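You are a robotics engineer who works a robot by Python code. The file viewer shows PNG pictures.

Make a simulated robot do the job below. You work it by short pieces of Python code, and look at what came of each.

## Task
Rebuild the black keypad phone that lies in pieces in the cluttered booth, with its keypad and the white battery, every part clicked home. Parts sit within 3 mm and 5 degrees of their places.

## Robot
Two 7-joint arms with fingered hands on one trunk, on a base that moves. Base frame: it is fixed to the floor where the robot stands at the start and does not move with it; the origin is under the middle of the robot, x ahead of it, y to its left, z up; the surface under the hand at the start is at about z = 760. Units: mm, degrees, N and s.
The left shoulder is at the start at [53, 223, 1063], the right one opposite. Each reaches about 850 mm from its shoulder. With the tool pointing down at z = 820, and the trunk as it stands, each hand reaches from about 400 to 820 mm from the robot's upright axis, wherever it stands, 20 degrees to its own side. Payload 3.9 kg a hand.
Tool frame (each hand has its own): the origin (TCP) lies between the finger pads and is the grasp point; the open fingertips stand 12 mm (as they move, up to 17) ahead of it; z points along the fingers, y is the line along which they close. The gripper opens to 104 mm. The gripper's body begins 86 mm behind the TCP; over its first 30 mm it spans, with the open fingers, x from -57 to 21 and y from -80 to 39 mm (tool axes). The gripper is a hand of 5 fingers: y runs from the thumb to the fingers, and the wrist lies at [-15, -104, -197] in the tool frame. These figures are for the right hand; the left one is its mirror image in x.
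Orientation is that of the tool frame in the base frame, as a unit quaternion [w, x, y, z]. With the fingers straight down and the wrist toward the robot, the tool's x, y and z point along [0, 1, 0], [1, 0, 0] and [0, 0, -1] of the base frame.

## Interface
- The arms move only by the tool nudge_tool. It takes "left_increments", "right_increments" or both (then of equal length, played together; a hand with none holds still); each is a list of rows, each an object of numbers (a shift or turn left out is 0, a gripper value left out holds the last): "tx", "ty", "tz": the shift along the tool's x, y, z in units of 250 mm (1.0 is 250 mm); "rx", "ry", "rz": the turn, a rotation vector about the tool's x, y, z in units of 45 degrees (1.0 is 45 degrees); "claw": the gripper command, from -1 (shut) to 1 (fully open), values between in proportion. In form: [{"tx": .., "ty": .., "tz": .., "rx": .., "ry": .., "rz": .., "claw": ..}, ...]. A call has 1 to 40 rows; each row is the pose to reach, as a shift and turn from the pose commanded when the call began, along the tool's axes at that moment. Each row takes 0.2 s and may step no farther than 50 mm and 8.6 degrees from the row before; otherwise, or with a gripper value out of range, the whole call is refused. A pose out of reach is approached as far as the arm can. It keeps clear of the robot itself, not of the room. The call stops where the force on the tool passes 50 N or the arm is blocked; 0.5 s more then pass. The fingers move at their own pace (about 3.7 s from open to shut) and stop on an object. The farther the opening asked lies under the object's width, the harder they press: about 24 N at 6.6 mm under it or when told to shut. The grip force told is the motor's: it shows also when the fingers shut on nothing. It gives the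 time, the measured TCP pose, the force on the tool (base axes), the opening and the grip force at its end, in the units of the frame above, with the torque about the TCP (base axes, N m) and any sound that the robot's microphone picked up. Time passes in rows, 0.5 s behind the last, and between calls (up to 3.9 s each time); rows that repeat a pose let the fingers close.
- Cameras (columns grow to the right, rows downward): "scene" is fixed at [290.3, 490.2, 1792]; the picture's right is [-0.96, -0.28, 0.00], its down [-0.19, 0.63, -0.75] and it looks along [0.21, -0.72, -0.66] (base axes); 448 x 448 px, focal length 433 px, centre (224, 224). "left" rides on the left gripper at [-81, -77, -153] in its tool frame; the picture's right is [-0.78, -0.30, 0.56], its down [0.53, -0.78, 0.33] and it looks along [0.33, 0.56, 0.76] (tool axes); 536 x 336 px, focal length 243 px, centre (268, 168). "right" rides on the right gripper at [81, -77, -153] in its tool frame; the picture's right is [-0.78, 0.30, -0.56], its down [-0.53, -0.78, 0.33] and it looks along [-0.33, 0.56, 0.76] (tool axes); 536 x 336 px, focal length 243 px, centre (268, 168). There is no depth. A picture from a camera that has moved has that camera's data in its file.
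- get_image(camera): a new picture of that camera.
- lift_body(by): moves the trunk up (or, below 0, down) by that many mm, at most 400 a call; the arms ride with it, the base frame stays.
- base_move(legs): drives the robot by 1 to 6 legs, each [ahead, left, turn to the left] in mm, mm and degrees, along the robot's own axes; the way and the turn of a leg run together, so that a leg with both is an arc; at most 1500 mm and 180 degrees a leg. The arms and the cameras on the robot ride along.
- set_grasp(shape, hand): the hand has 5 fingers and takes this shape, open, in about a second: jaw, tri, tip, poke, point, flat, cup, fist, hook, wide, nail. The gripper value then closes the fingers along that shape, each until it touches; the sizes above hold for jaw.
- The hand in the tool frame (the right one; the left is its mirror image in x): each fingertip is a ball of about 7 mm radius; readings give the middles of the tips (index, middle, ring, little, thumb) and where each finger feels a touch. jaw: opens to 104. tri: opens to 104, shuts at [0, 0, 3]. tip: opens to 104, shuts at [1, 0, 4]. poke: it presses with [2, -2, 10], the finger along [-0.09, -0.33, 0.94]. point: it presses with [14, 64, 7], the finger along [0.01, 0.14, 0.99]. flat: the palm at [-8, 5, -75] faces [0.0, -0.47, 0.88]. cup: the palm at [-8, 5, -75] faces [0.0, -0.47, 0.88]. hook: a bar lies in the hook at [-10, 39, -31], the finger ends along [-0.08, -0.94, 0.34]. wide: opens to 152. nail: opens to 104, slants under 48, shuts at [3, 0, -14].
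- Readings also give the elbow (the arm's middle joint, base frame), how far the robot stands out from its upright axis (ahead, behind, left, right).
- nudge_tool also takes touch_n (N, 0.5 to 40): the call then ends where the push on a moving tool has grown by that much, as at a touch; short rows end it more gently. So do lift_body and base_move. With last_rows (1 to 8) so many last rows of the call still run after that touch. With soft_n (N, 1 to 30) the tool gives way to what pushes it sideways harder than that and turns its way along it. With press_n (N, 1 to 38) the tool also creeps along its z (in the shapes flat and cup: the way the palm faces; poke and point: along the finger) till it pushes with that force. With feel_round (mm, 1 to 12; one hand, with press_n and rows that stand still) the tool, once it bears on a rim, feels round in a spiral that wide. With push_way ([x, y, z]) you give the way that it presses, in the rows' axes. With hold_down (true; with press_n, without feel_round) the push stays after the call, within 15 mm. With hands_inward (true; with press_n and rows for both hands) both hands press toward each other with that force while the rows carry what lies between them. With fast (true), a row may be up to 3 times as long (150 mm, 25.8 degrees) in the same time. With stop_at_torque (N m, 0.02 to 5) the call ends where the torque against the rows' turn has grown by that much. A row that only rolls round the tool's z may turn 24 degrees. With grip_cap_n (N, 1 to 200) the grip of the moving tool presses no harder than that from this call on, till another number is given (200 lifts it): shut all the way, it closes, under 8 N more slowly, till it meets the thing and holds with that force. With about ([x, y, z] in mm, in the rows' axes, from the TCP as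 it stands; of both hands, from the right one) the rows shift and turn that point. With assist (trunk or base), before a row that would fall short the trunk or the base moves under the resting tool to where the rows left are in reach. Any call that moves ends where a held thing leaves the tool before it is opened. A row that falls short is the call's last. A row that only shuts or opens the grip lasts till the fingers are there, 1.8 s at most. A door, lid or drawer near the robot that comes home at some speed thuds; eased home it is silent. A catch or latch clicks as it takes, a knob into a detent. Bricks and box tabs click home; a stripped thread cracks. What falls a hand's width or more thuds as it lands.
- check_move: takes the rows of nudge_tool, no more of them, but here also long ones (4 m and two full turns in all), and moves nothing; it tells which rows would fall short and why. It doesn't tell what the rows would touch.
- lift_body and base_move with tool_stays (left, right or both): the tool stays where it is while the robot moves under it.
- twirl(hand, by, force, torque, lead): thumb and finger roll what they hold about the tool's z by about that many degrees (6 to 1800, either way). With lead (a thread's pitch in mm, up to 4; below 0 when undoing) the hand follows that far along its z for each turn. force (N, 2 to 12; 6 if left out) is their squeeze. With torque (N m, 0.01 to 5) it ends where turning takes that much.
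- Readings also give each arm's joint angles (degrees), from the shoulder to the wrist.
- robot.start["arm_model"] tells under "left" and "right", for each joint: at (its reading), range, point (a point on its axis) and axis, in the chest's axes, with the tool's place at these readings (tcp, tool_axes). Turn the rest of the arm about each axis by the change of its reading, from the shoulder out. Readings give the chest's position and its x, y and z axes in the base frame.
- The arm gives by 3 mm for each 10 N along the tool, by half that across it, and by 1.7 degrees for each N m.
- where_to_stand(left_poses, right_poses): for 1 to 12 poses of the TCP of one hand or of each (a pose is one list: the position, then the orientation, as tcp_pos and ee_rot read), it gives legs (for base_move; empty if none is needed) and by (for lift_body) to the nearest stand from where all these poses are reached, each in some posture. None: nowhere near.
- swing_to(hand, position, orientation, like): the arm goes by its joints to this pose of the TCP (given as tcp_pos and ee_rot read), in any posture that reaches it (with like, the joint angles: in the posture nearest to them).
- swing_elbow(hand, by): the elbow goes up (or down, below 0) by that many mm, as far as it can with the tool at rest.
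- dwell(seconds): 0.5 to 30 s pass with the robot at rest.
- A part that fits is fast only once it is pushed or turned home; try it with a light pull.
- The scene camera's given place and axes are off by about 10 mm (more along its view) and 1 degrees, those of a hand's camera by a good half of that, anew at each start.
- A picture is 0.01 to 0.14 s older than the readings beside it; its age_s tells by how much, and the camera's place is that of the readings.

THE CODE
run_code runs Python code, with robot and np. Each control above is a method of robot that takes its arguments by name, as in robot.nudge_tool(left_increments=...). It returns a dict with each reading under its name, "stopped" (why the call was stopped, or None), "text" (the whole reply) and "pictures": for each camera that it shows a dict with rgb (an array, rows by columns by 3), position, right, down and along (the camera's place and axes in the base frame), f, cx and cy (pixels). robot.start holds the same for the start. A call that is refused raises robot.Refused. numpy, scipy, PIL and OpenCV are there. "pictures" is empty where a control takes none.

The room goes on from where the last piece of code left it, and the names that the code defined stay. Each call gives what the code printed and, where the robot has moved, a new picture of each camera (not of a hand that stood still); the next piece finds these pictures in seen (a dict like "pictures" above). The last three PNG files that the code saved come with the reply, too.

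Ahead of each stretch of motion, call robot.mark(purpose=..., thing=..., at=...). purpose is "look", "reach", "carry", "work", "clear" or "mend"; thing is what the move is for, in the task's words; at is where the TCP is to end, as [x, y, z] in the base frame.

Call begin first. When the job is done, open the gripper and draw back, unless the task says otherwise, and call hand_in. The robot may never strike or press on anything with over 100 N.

Request:
begin()

```text
The code runs in /workdir/runs/start0.
clock: 0.0
left_tcp_pos: [574.1, 188.4, 987.3]
left_ee_rot: [0.0, 0.706, 0.708, -0.001]
left_ft_force: [1.1, 0.0, -0.2]
left_moment: [-0.02, 0.0, 0.04]
left_finger_gap: 103.5
left_grip_force: 0.0
left_shape: jaw
left_fingertips: [[-6.0, 58.4, 2.8], [11.4, 58.4, 3.4], [27.6, 59.4, 0.1], [43.1, 56.8, -18.5], [0.1, -58.4, 1.7]]
left_joint angles: [77.3, 28.8, -34.3, 100.9, 42.4, -109.9, 37.8]
left_elbow: [331.5, 371.7, 973.7]
right_tcp_pos: [449.8, -270.6, 1063.0]
right_ee_rot: [-0.001, 0.707, 0.708, 0.0]
right_ft_force: [0.4, 0.1, 0.3]
right_moment: [-0.04, -0.01, 0.05]
right_finger_gap: 103.8
right_grip_force: 0.1
right_shape: jaw
right_fingertips: [[6.5, 58.2, 2.8], [-11.7, 59.0, 3.6], [-28.2, 58.7, -0.6], [-43.3, 56.4, -19.1], [0.7, -59.1, 1.8]]
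right_joint angles: [90.4, 54.4, -36.0, 118.7, -106.1, 113.6, -131.1]
right_elbow: [254.7, -483.0, 1050.3]
trunk travel left (down, up): [-186.0, 206.0]
robot x, y, heading: [-1.5, 0.7, 0.1]
stands out: [650.0, 420.0, 448.0, 563.0]
chest position: [16.5, -1.4, 1068.5]
chest axes: [[0.9883, 0.0001, -0.1528], [0.0, 1.0, 0.0006], [0.1528, -0.0006, 0.9883]]
at 0 s; pictures: scene, right, left
```

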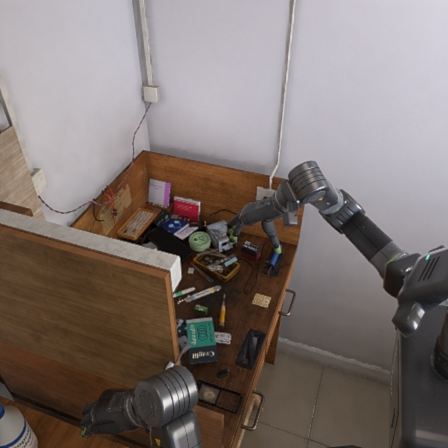

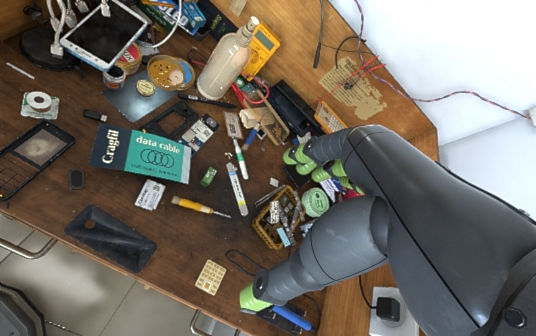

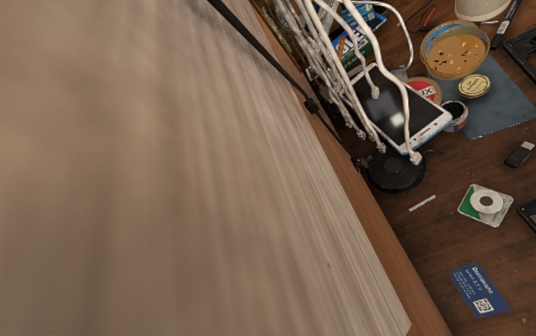

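```python
from PIL import Image
import cv2, json
print(robot.start.keys())
P=robot.start['pictures']
for k,v in P.items():
    print(k,{a:(b if a!='rgb' else b.shape) for a,b in v.items()})
def save(p,name,box=None,s=3):
    im=Image.fromarray(np.array(p['rgb']).astype(np.uint8))
    if box: im=im.crop(box)
    im=im.resize((int(im.width*s),int(im.height*s)),Image.LANCZOS)
    im.save(name)
save(P['right'],'r.png',s=3)
save(P['scene'],'s.png',(140,170,330,448),5)
save(P['left'],'l.png',s=2.5)
print(robot.start['arm_model'])
```

```text
dict_keys(['stopped', 'text', 'clock', 'left_tcp_pos', 'left_ee_rot', 'left_ft_force', 'left_moment', 'left_finger_gap', 'left_grip_force', 'left_shape', 'left_fingertips', 'left_joint angles', 'left_elbow', 'right_tcp_pos', 'right_ee_rot', 'right_ft_force', 'right_moment', 'right_finger_gap', 'right_grip_force', 'right_shape', 'right_fingertips', 'right_joint angles', 'right_elbow', 'trunk travel left (down, up)', 'robot x, y, heading', 'stands out', 'chest position', 'chest axes', 'pictures', 'arm_model'])
scene {'position': array([ 290.3,  490.2, 1792. ]), 'right': array([-0.9589, -0.2838,  0.    ]), 'down': array([-0.1867,  0.6308, -0.7531]), 'along': array([ 0.2138, -0.7221, -0.6579]), 'f': 433.0, 'cx': 224.0, 'cy': 224.0, 'age_s': 0.091, 'rgb': (448, 448, 3)}
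right {'position': array([ 372.6, -188.9, 1214.6]), 'right': array([ 0.2964, -0.7759,  0.5568]), 'down': array([-0.7779, -0.5344, -0.3305]), 'along': array([ 0.5541, -0.3352, -0.762 ]), 'f': 243.3, 'cx': 268.0, 'cy': 168.0, 'age_s': 0.026, 'rgb': (336, 536, 3)}
left {'position': array([ 497. ,  108.8, 1139. ]), 'right': array([-0.2973, -0.7759, -0.5564]), 'down': array([-0.7771,  0.5352, -0.3311]), 'along': array([ 0.5547,  0.3339, -0.7621]), 'f': 243.3, 'cx': 268.0, 'cy': 168.0, 'age_s': 0.021, 'rgb': (336, 536, 3)}
{'left': {'at': [77.31, 28.77, -34.3, 100.94, 42.36, -109.86, 37.79], 'range': [[-66.0, 170.0], [-23.0, 147.0], [-147.0, 147.0], [2.0, 144.0], [-164.0, 164.0], [-115.0, 115.0], [-172.0, 172.0]], 'point': [[37.8, 154.2, 0.3], [37.8, 223.7, 0.3], [121.9, 270.9, -18.5], [327.0, 371.4, -47.4], [372.0, 323.2, 26.2], [428.3, 204.8, 184.6], [467.8, 204.8, 146.3]], 'axis': [[-0.0001, -1.0, 0.0006], [0.2178, 0.0005, 0.976], [-0.8556, -0.4811, 0.1912], [0.2652, -0.7245, -0.6362], [-0.2741, 0.5759, -0.7702], [-0.4269, -0.7905, -0.4391], [-0.7174, 0.0004, 0.6967]], 'slides': [False, False, False, False, False, False, False], 'tcp': [561.9, 189.7, 5.7], 'tool_axes': [[0.0, 1.0, -0.0006], [0.9881, 0.0001, 0.1537], [0.1537, -0.0006, -0.9881]]}, 'right': {'at': [90.37, 54.36, -36.01, 118.74, -106.09, 113.57, -131.08], 'range': [[-66.0, 170.0], [-23.0, 147.0], [-147.0, 147.0], [2.0, 144.0], [-164.0, 164.0], [-115.0, 115.0], [-172.0, 172.0]], 'point': [[37.8, -152.9, 0.5], [37.7, -222.4, 0.5], [95.0, -302.3, 1.0], [238.0, -481.8, 18.5], [265.6, -425.9, 95.1], [293.0, -283.6, 241.1], [332.4, -283.7, 202.8]], 'axis': [[-0.0001, -1.0, 0.0006], [0.0084, -0.0006, -1.0], [0.5826, -0.8127, 0.0054], [-0.6623, -0.471, 0.5827], [0.1329, 0.6915, 0.71], [-0.5249, 0.6568, -0.5414], [0.7174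, -0.0009, -0.6966]], 'slides': [False, False, False, False, False, False, False], 'tcp': [426.5, -268.9, 62.3], 'tool_axes': [[0.0003, 1.0, -0.0009], [0.9881, -0.0002, 0.1537], [0.1537, -0.0009, -0.9881]]}}
at 0 s; pictures: r.png, s.png, l.png
```

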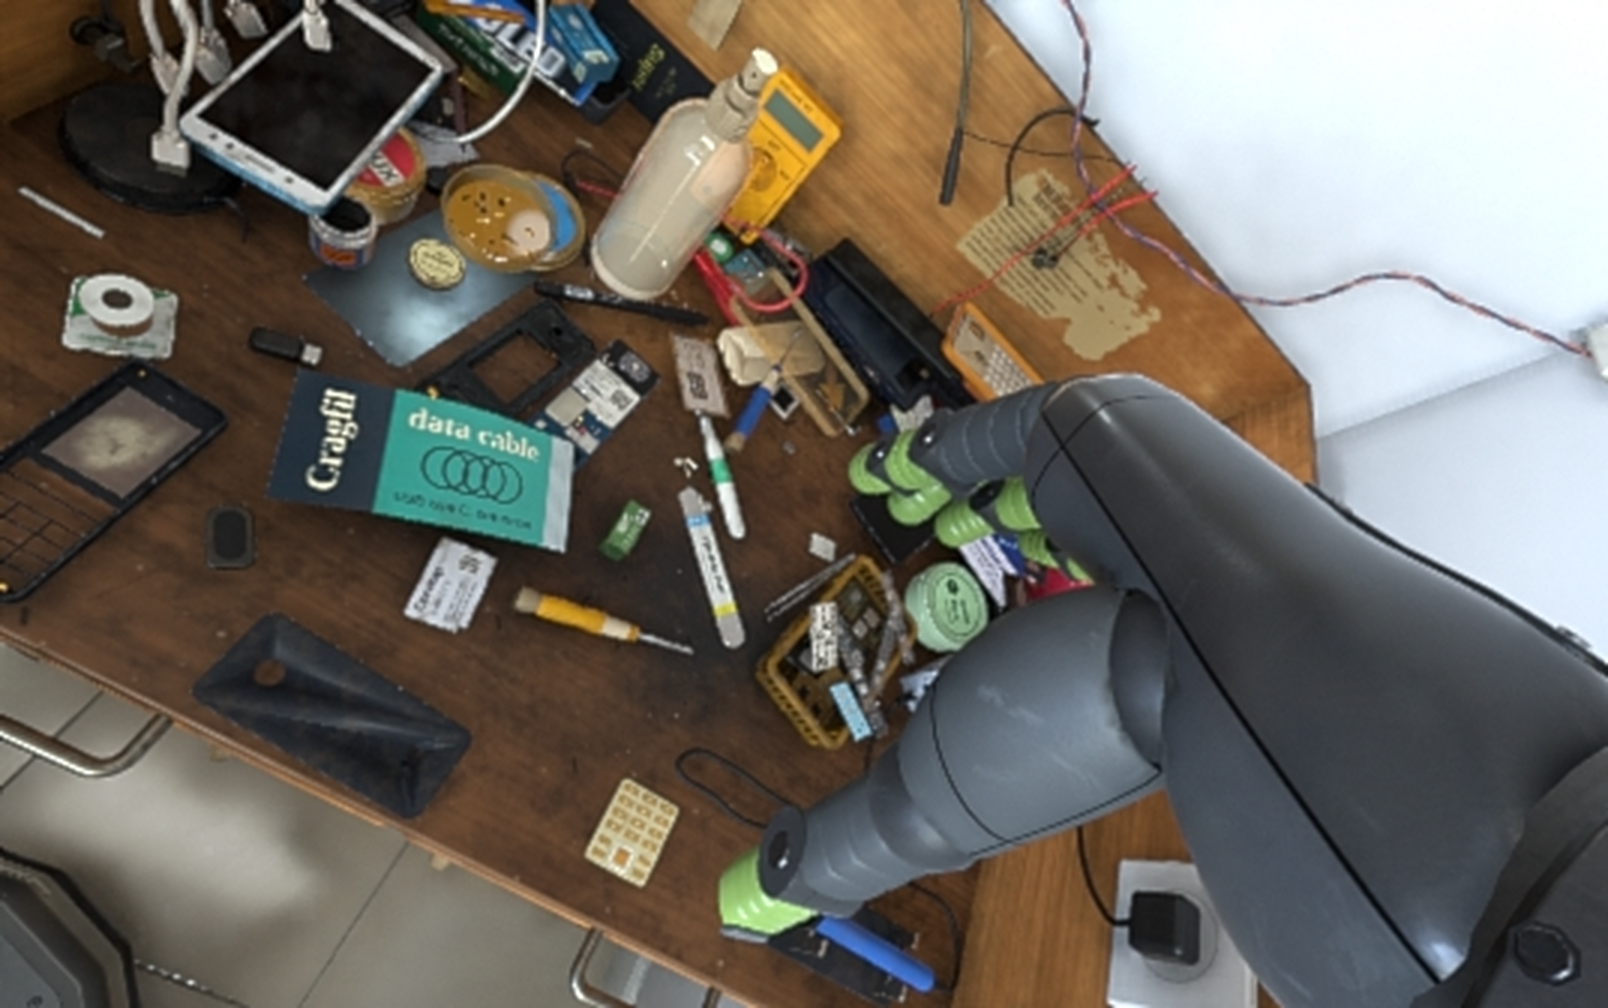

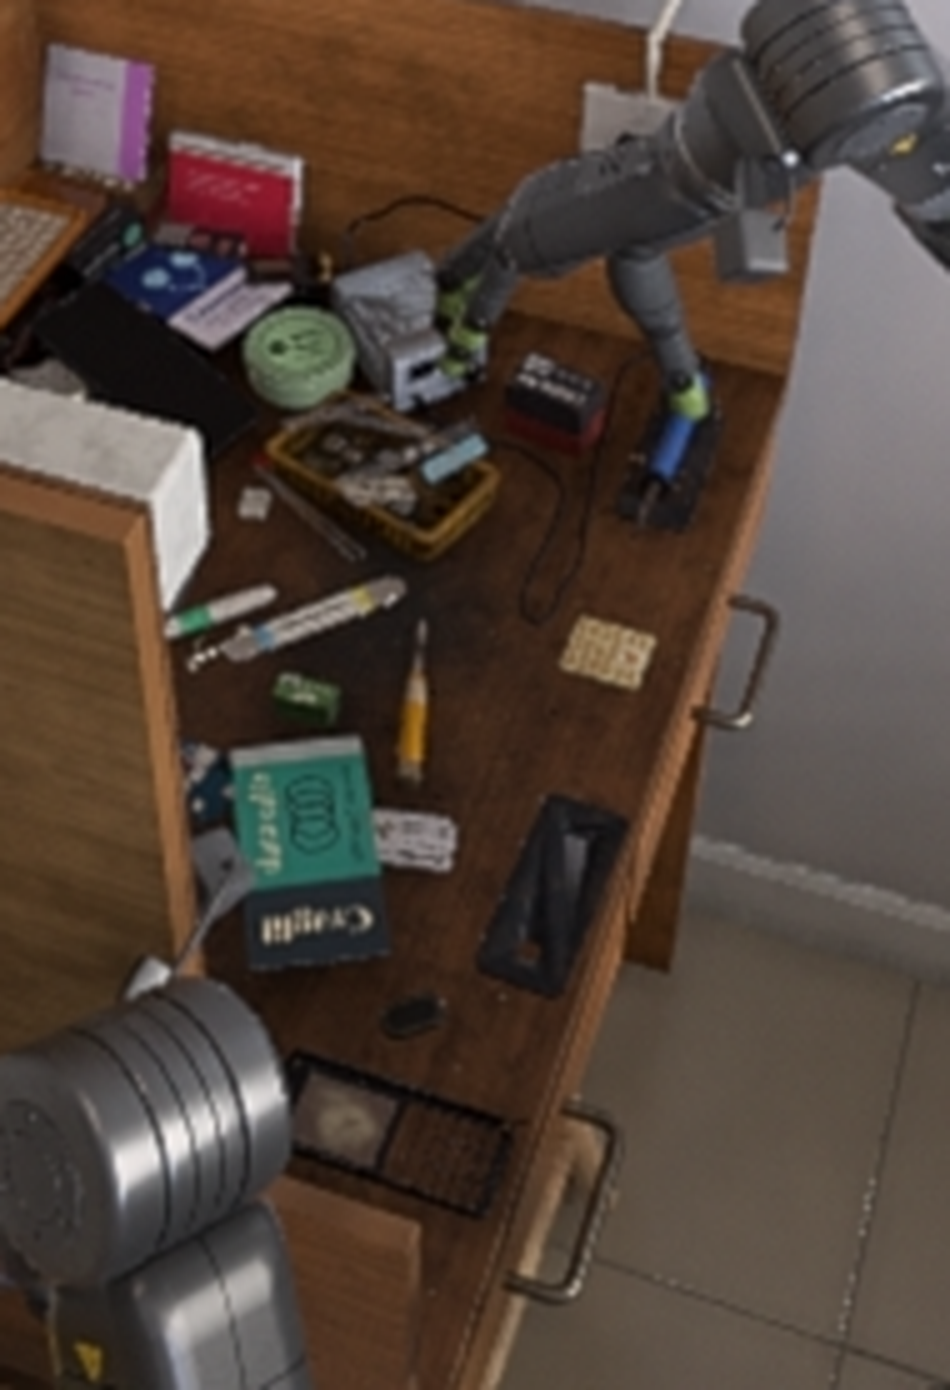

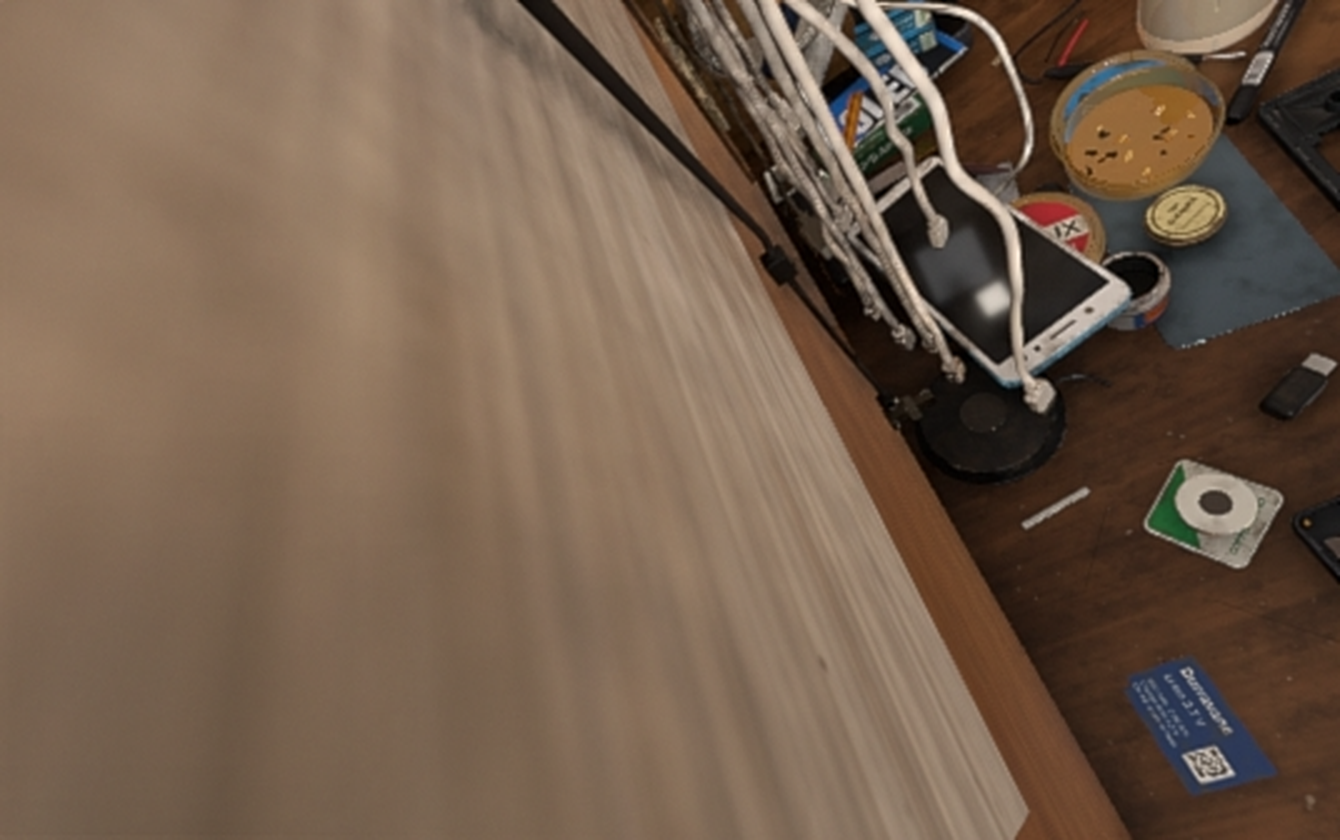

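```python
def proj(p,X):
    X=np.asarray(X,float); d=X-p['position']
    z=d@p['along']
    return np.stack([p['cx']+p['f']*(d@p['right'])/z, p['cy']+p['f']*(d@p['down'])/z],-1)
def ray(p,u,v):
    d=np.array(p['along'])+(u-p['cx'])/p['f']*np.array(p['right'])+(v-p['cy'])/p['f']*np.array(p['down'])
    return d/np.linalg.norm(d)
def onz(p,u,v,z=760):
    d=ray(p,u,v); return p['position']+d*(z-p['position'][2])/d[2]
def tri(obs):
    A=np.zeros((3,3));b=np.zeros(3)
    for p,u,v in obs:
        d=ray(p,u,v);M=np.eye(3)-np.outer(d,d);A+=M;b+=M@p['position']
    X=np.linalg.solve(A,b)
    return X,[np.round(proj(p,X)-[u,v],1) for p,u,v in obs]
def ortho(p,x0,x1,y0,y1,z=760,s=2,grid=50,name=None,gain=1.0):
    # up = +x, left = +y
    H=int((x1-x0)*s);W=int((y1-y0)*s)
    xs=x1-(np.arange(H)+.5)/s; ys=y1-(np.arange(W)+.5)/s
    X,Y=np.meshgrid(xs,ys,indexing='ij')
    uv=proj(p,np.stack([X,Y,np.full_like(X,z)],-1)).astype(np.float32)-0.5
    im=cv2.remap(np.array(p['rgb']).astype(np.uint8),uv[...,0],uv[...,1],cv2.INTER_CUBIC)
    if gain!=1: im=(255*(im/255.)**(1/gain)).astype(np.uint8)
    im=np.ascontiguousarray(im)
    if grid:
        ov=im.copy()
        for x in np.arange(np.ceil(x0/grid)*grid,x1,grid):
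            r=int((x1-x)*s); cv2.line(ov,(0,r),(W,r),(0,255,255),1); cv2.putText(im,str(int(x)),(2,r-2),0,0.45,(255,255,0),1);cv2.putText(ov,str(int(x)),(2,r-2),0,0.45,(255,255,0),1)
        for y in np.arange(np.ceil(y0/grid)*grid,y1,grid):
            c=int((y1-y)*s); cv2.line(ov,(c,0),(c,H),(0,255,255),1); cv2.putText(im,str(int(y)),(c+2,12),0,0.45,(255,255,0),1);cv2.putText(ov,str(int(y)),(c+2,12),0,0.45,(255,255,0),1)
        im=cv2.addWeighted(ov,0.3,im,0.7,0)
    if name: Image.fromarray(im).save(name)
    return im
ortho(P['right'],330,800,-400,250,name='o_r.png',s=2.2,gain=1.3)
ortho(P['scene'],330,800,-400,250,name='o_s.png',s=2.2,gain=1.3)
ortho(P['left'],330,800,-400,250,name='o_l.png',s=2.2,gain=1.3);
```

```text
at 0 s; pictures: o_r.png, o_s.png, o_l.png
```

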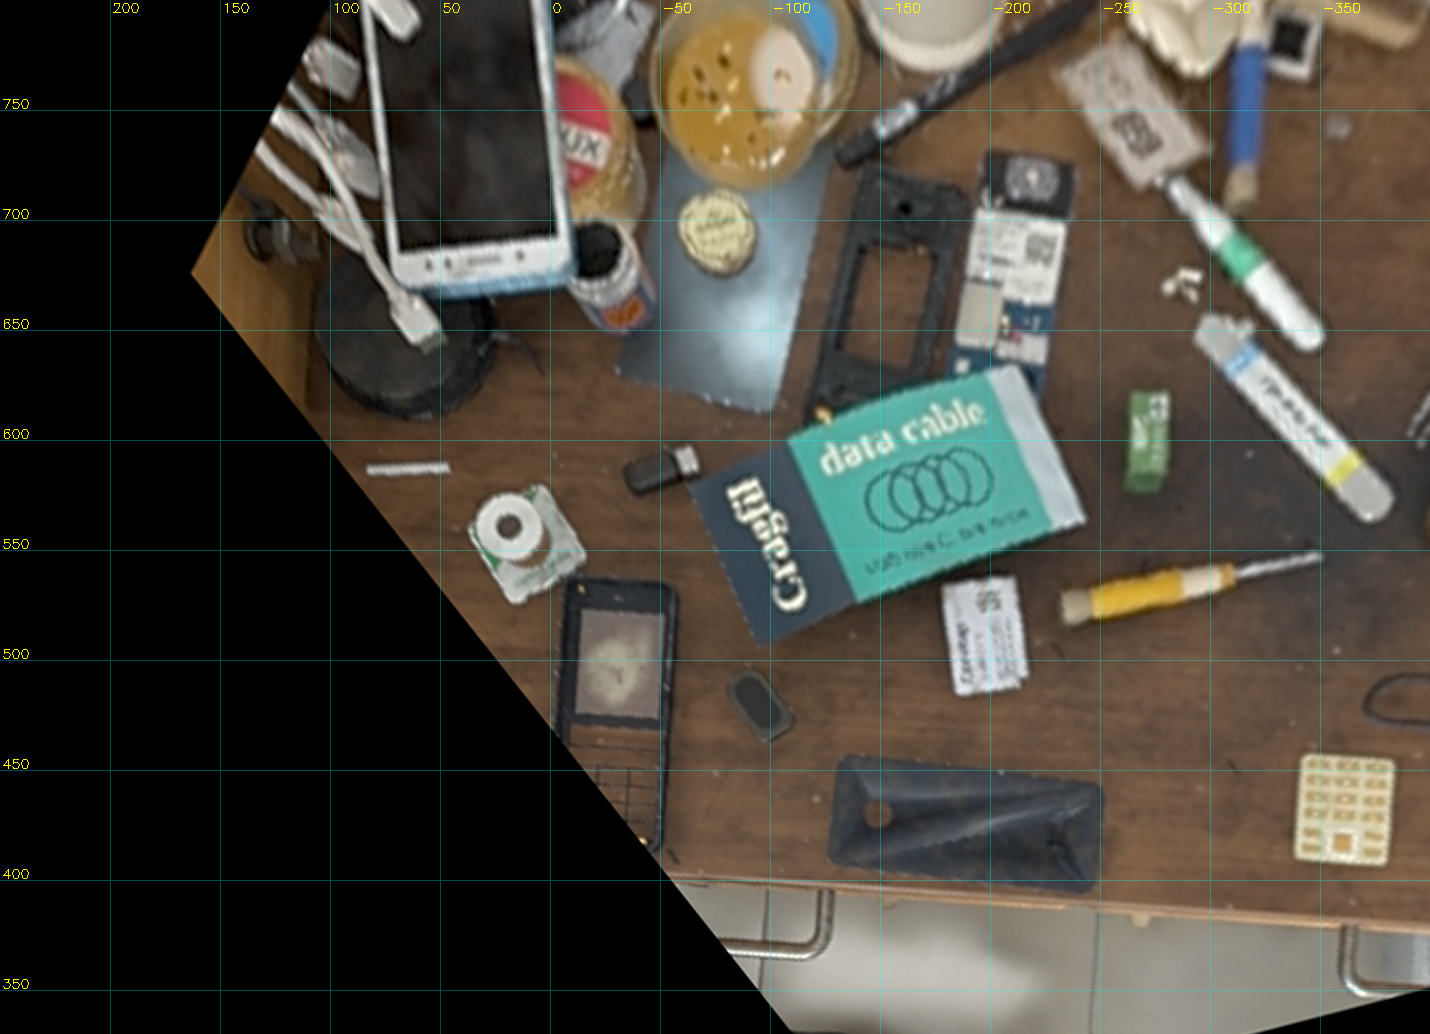

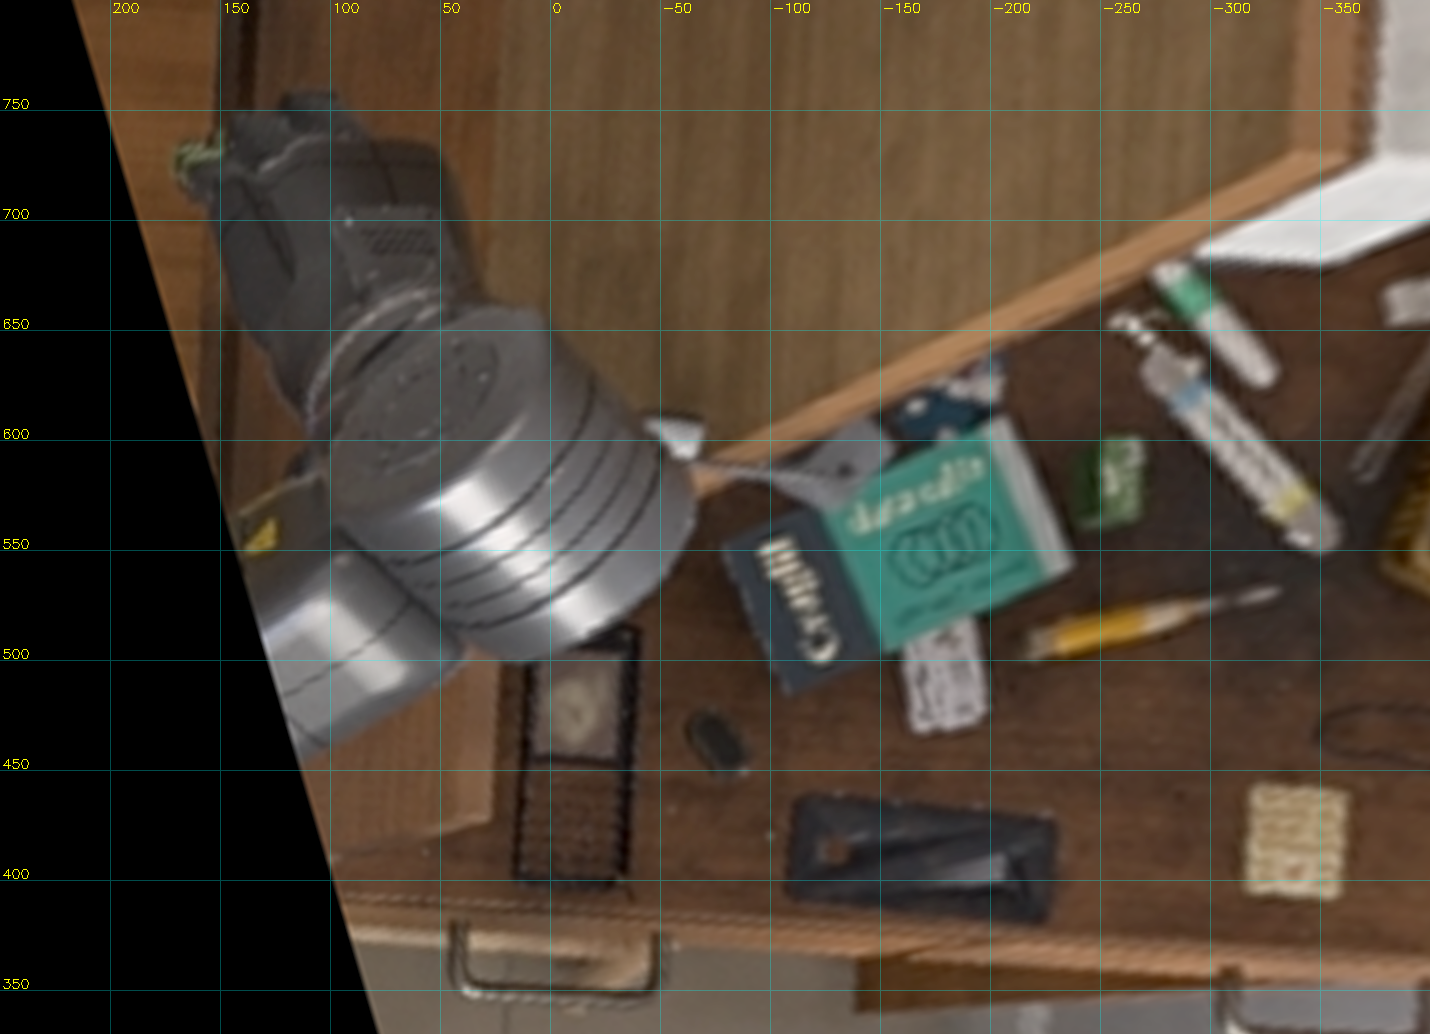

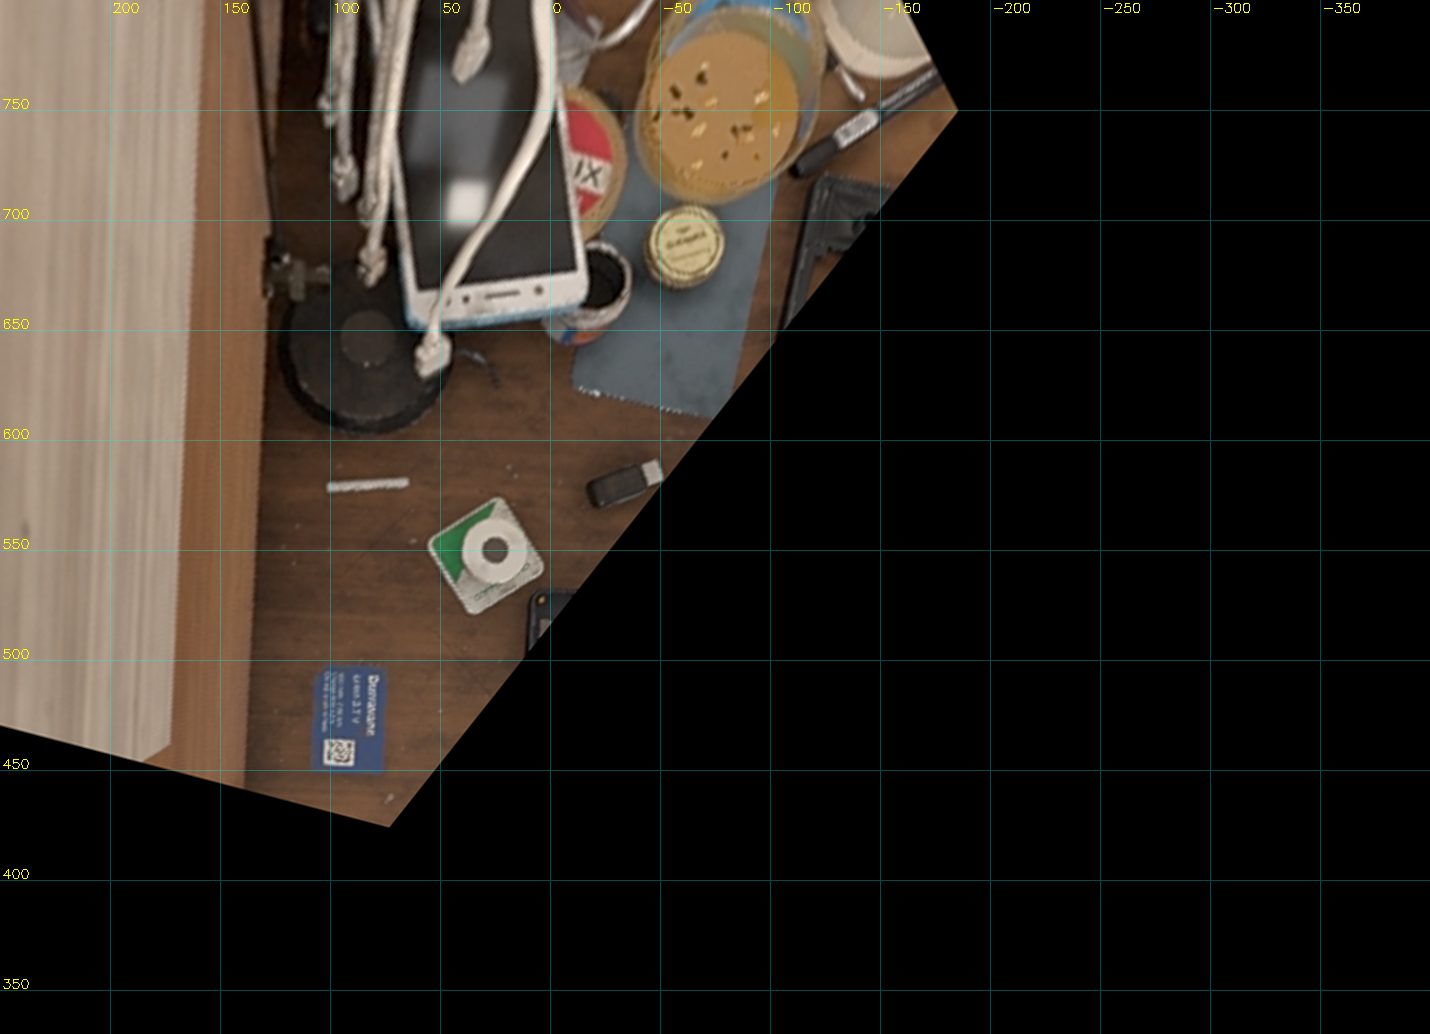

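```python
def grab(cam,n=6):
    acc=None
    for i in range(n):
        r=robot.get_image(camera=cam); p=r['pictures'][cam]
        a=np.array(p['rgb']).astype(float); acc=a if acc is None else acc+a
    p=dict(p); p['rgb']=np.clip(acc/n+.5,0,255).astype(np.uint8); p['r']={k:v for k,v in r.items() if k!='pictures'}
    return p
R0=grab('right',8); S0=grab('scene',8); L0=grab('left',4)
print(R0['r'])
def crop(p,box,s,name,g=1.0):
    a=np.array(p['rgb'])[box[1]:box[3],box[0]:box[2]]
    a=(255*(a/255.)**(1/g)).astype(np.uint8)
    a=cv2.resize(a,None,fx=s,fy=s,interpolation=cv2.INTER_CUBIC)
    Image.fromarray(a).save(name)
crop(R0,(0,90,240,310),6,'a.png',1.4)
crop(S0,(165,280,285,420),9,'b.png',1.4)
crop(S0,(0,0,448,448),3,'c.png',1.2)
```

```text
{'stopped': None, 'text': 'taken', 'taken': ''}
at 0 s; pictures: a.png, b.png, c.png
```

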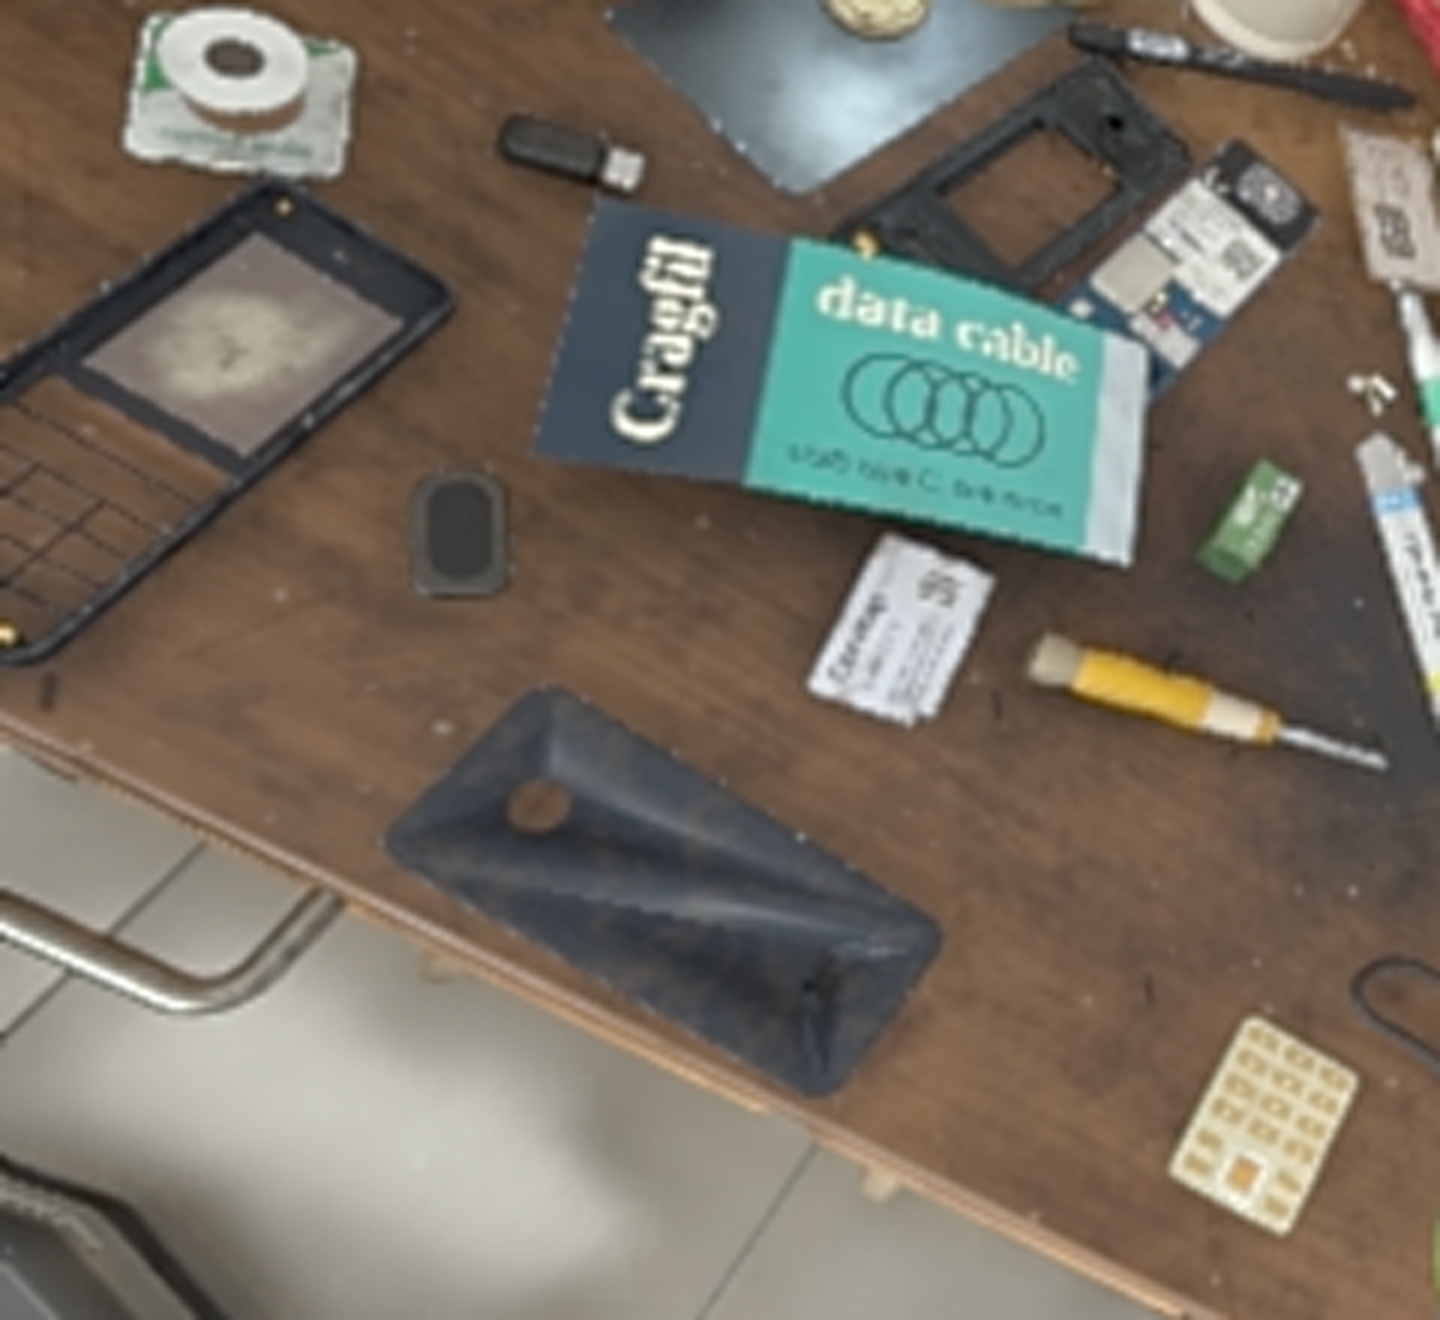

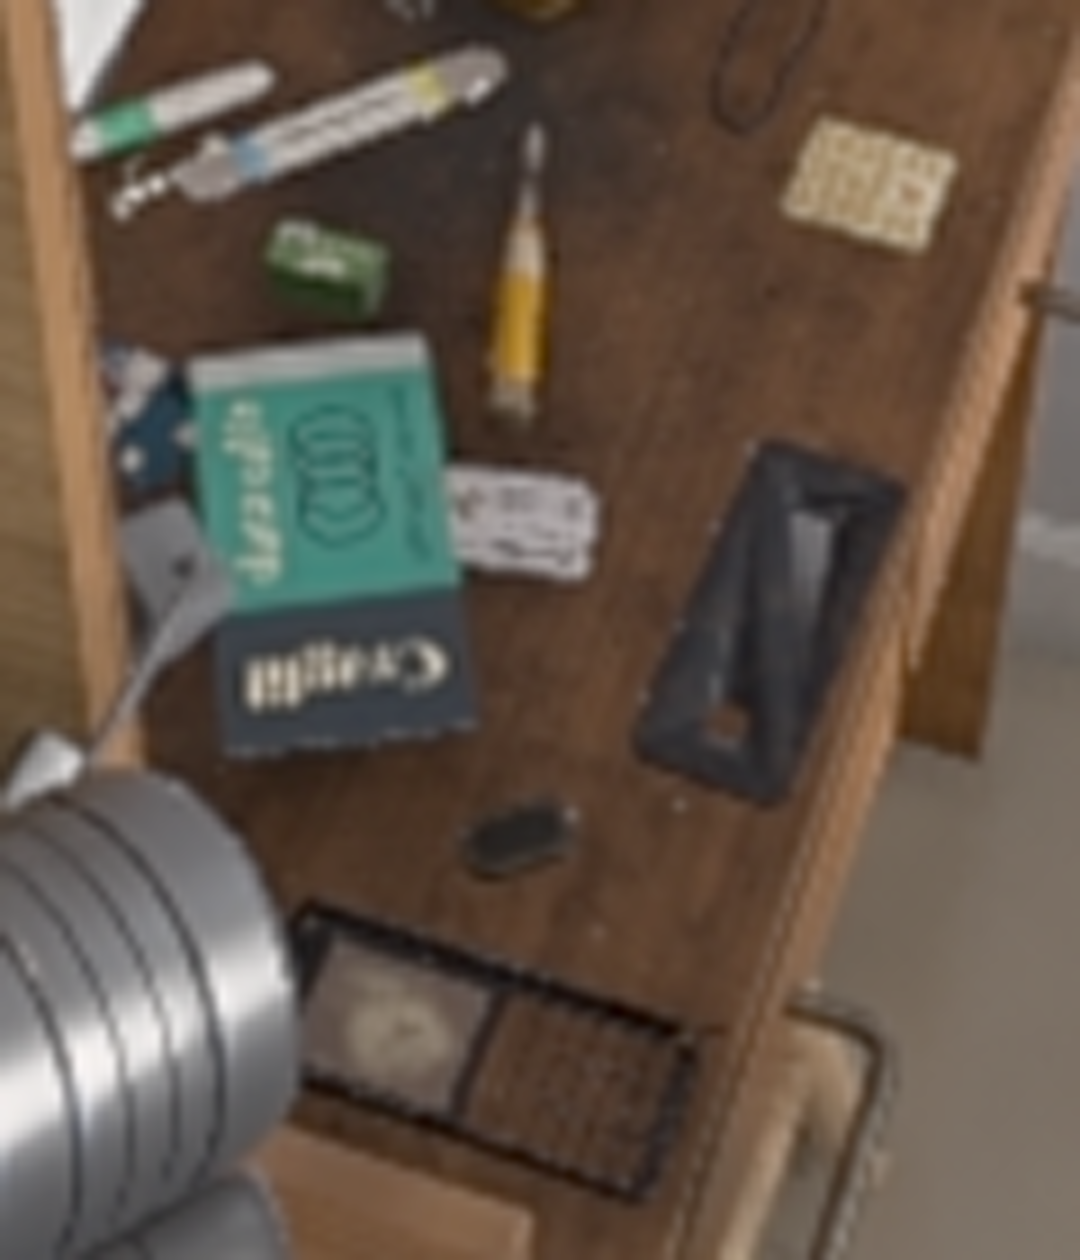

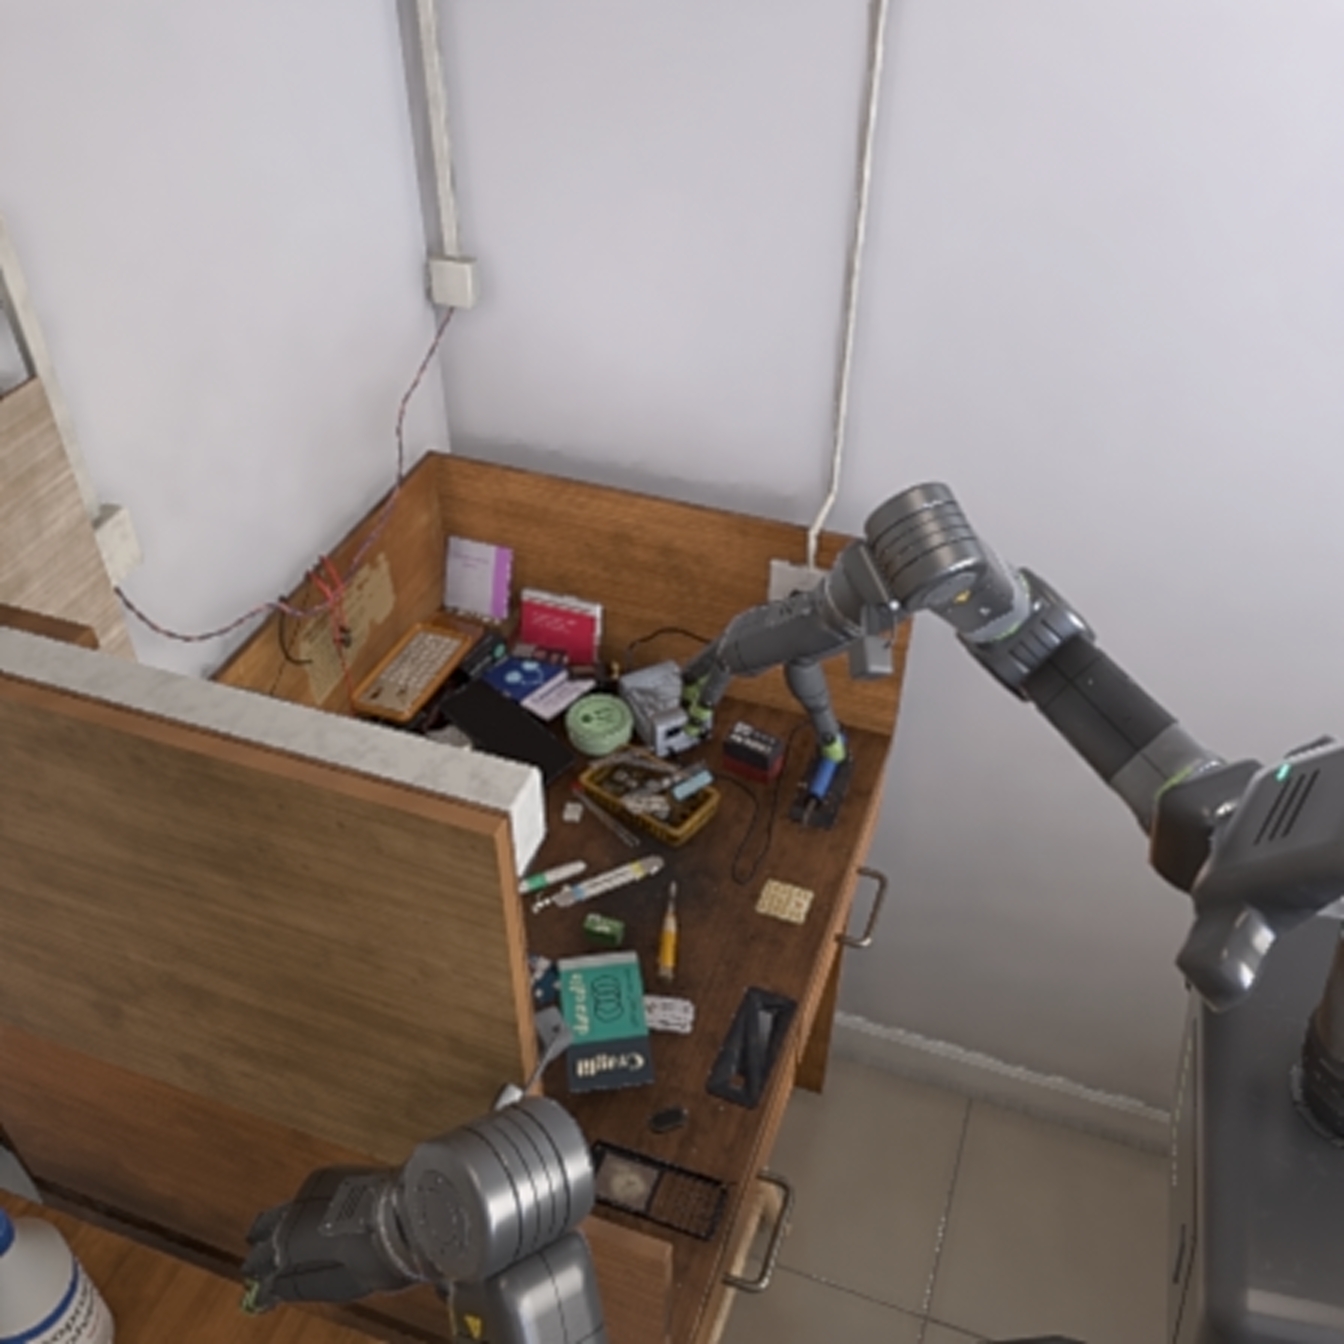

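```python
from scipy.spatial.transform import Rotation as Rot, Slerp
def q2R(q): return Rot.from_quat([q[1],q[2],q[3],q[0]]).as_matrix()
def R2q(R):
    q=Rot.from_matrix(R).as_quat(); return [float(q[3]),float(q[0]),float(q[1]),float(q[2])]
def Ryaw(psi):
    a=np.radians(psi); y=np.array([np.cos(a),np.sin(a),0]); z=np.array([0,0,-1.]); return np.stack([np.cross(y,z),y,z],1)
def yawof(R): return np.degrees(np.arctan2(R[1,1],R[0,1]))
last=robot.start
CMD={'p':np.array(last['right_tcp_pos'],float),'R':q2R(last['right_ee_rot'])}
def row(p,R,claw=None,base=None):
    b=base or CMD
    t=b['R'].T@(np.array(p,float)-b['p'])/250; r=np.degrees(Rot.from_matrix(b['R'].T@R).as_rotvec())/45
    d=dict(tx=float(t[0]),ty=float(t[1]),tz=float(t[2]),rx=float(r[0]),ry=float(r[1]),rz=float(r[2]))
    if claw is not None: d['claw']=float(claw)
    return d
def chk(ws):
    r=robot.check_move(right_increments=[row(p,Ryaw(a)) for p,a in ws]); print(r['text'])
chk([([440,-320,930],-45),([430,-350,830],-93),([430,-350,770],-93),([430,-350,850],-93),([440,-200,860],0),([440,-20,850],87),([440,-20,775],87)])
chk([([440,-20,900],87),([670,-195,860],80),([670,-195,775],80),([670,-195,860],80),([470,-20,860],87),([470,-20,780],87)])
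chk([([430,-180,900],0),([420,-180,775],-5),([420,-180,860],-5),([470,-20,860],-93),([470,-20,785],-93)])
chk([([430,-180,900],87),([420,-180,860],175),([420,-180,775],175),([420,-180,860],175),([470,-20,860],87),([470,-20,785],87)])
```

```text
right hand would fall short: row 6, 7 (row 6: joint 7 at its end (1 is at the shoulder); short by 42.0 mm and 21.0 degrees; another posture of the arm reaches the last pose; with assist the robot looks for a place from which the rows are in reach)
right fingertips at the last pose, as now bent (base frame): [[436.0, 39.0, 772.0], [453.0, 39.0, 771.0], [470.0, 38.0, 775.0], [485.0, 35.0, 795.0], [436.0, -78.0, 774.0]]
right hand would fall short: row 1, 2, 3, 4, 5, 6 (row 1: joint 7 at its end (1 is at the shoulder); short by 85.0 mm and 25.0 degrees; another posture of the arm reaches the last pose; with assist the robot looks for a place from which the rows are in reach)
right fingertips at the last pose, as now bent (base frame): [[466.0, 39.0, 778.0], [483.0, 39.0, 777.0], [500.0, 38.0, 781.0], [515.0, 35.0, 800.0], [466.0, -78.0, 779.0]]
every row is in reach
right fingertips at the last pose, as now bent (base frame): [[472.0, -78.0, 783.0], [455.0, -78.0, 782.0], [438.0, -77.0, 786.0], [423.0, -74.0, 805.0], [472.0, 40.0, 784.0]]
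right hand would fall short: row 1, 2, 3, 4, 5, 6 (row 1: joint 7 at its end (1 is at the shoulder); short by 84.0 mm and 40.0 degrees; another posture of the arm reaches the last pose; with assist the robot looks for a place from which the rows are in reach)
right fingertips at the last pose, as now bent (base frame): [[466.0, 39.0, 783.0], [483.0, 39.0, 782.0], [500.0, 38.0, 786.0], [515.0, 35.0, 805.0], [466.0, -78.0, 784.0]]
at 0 s; pictures: scene
```

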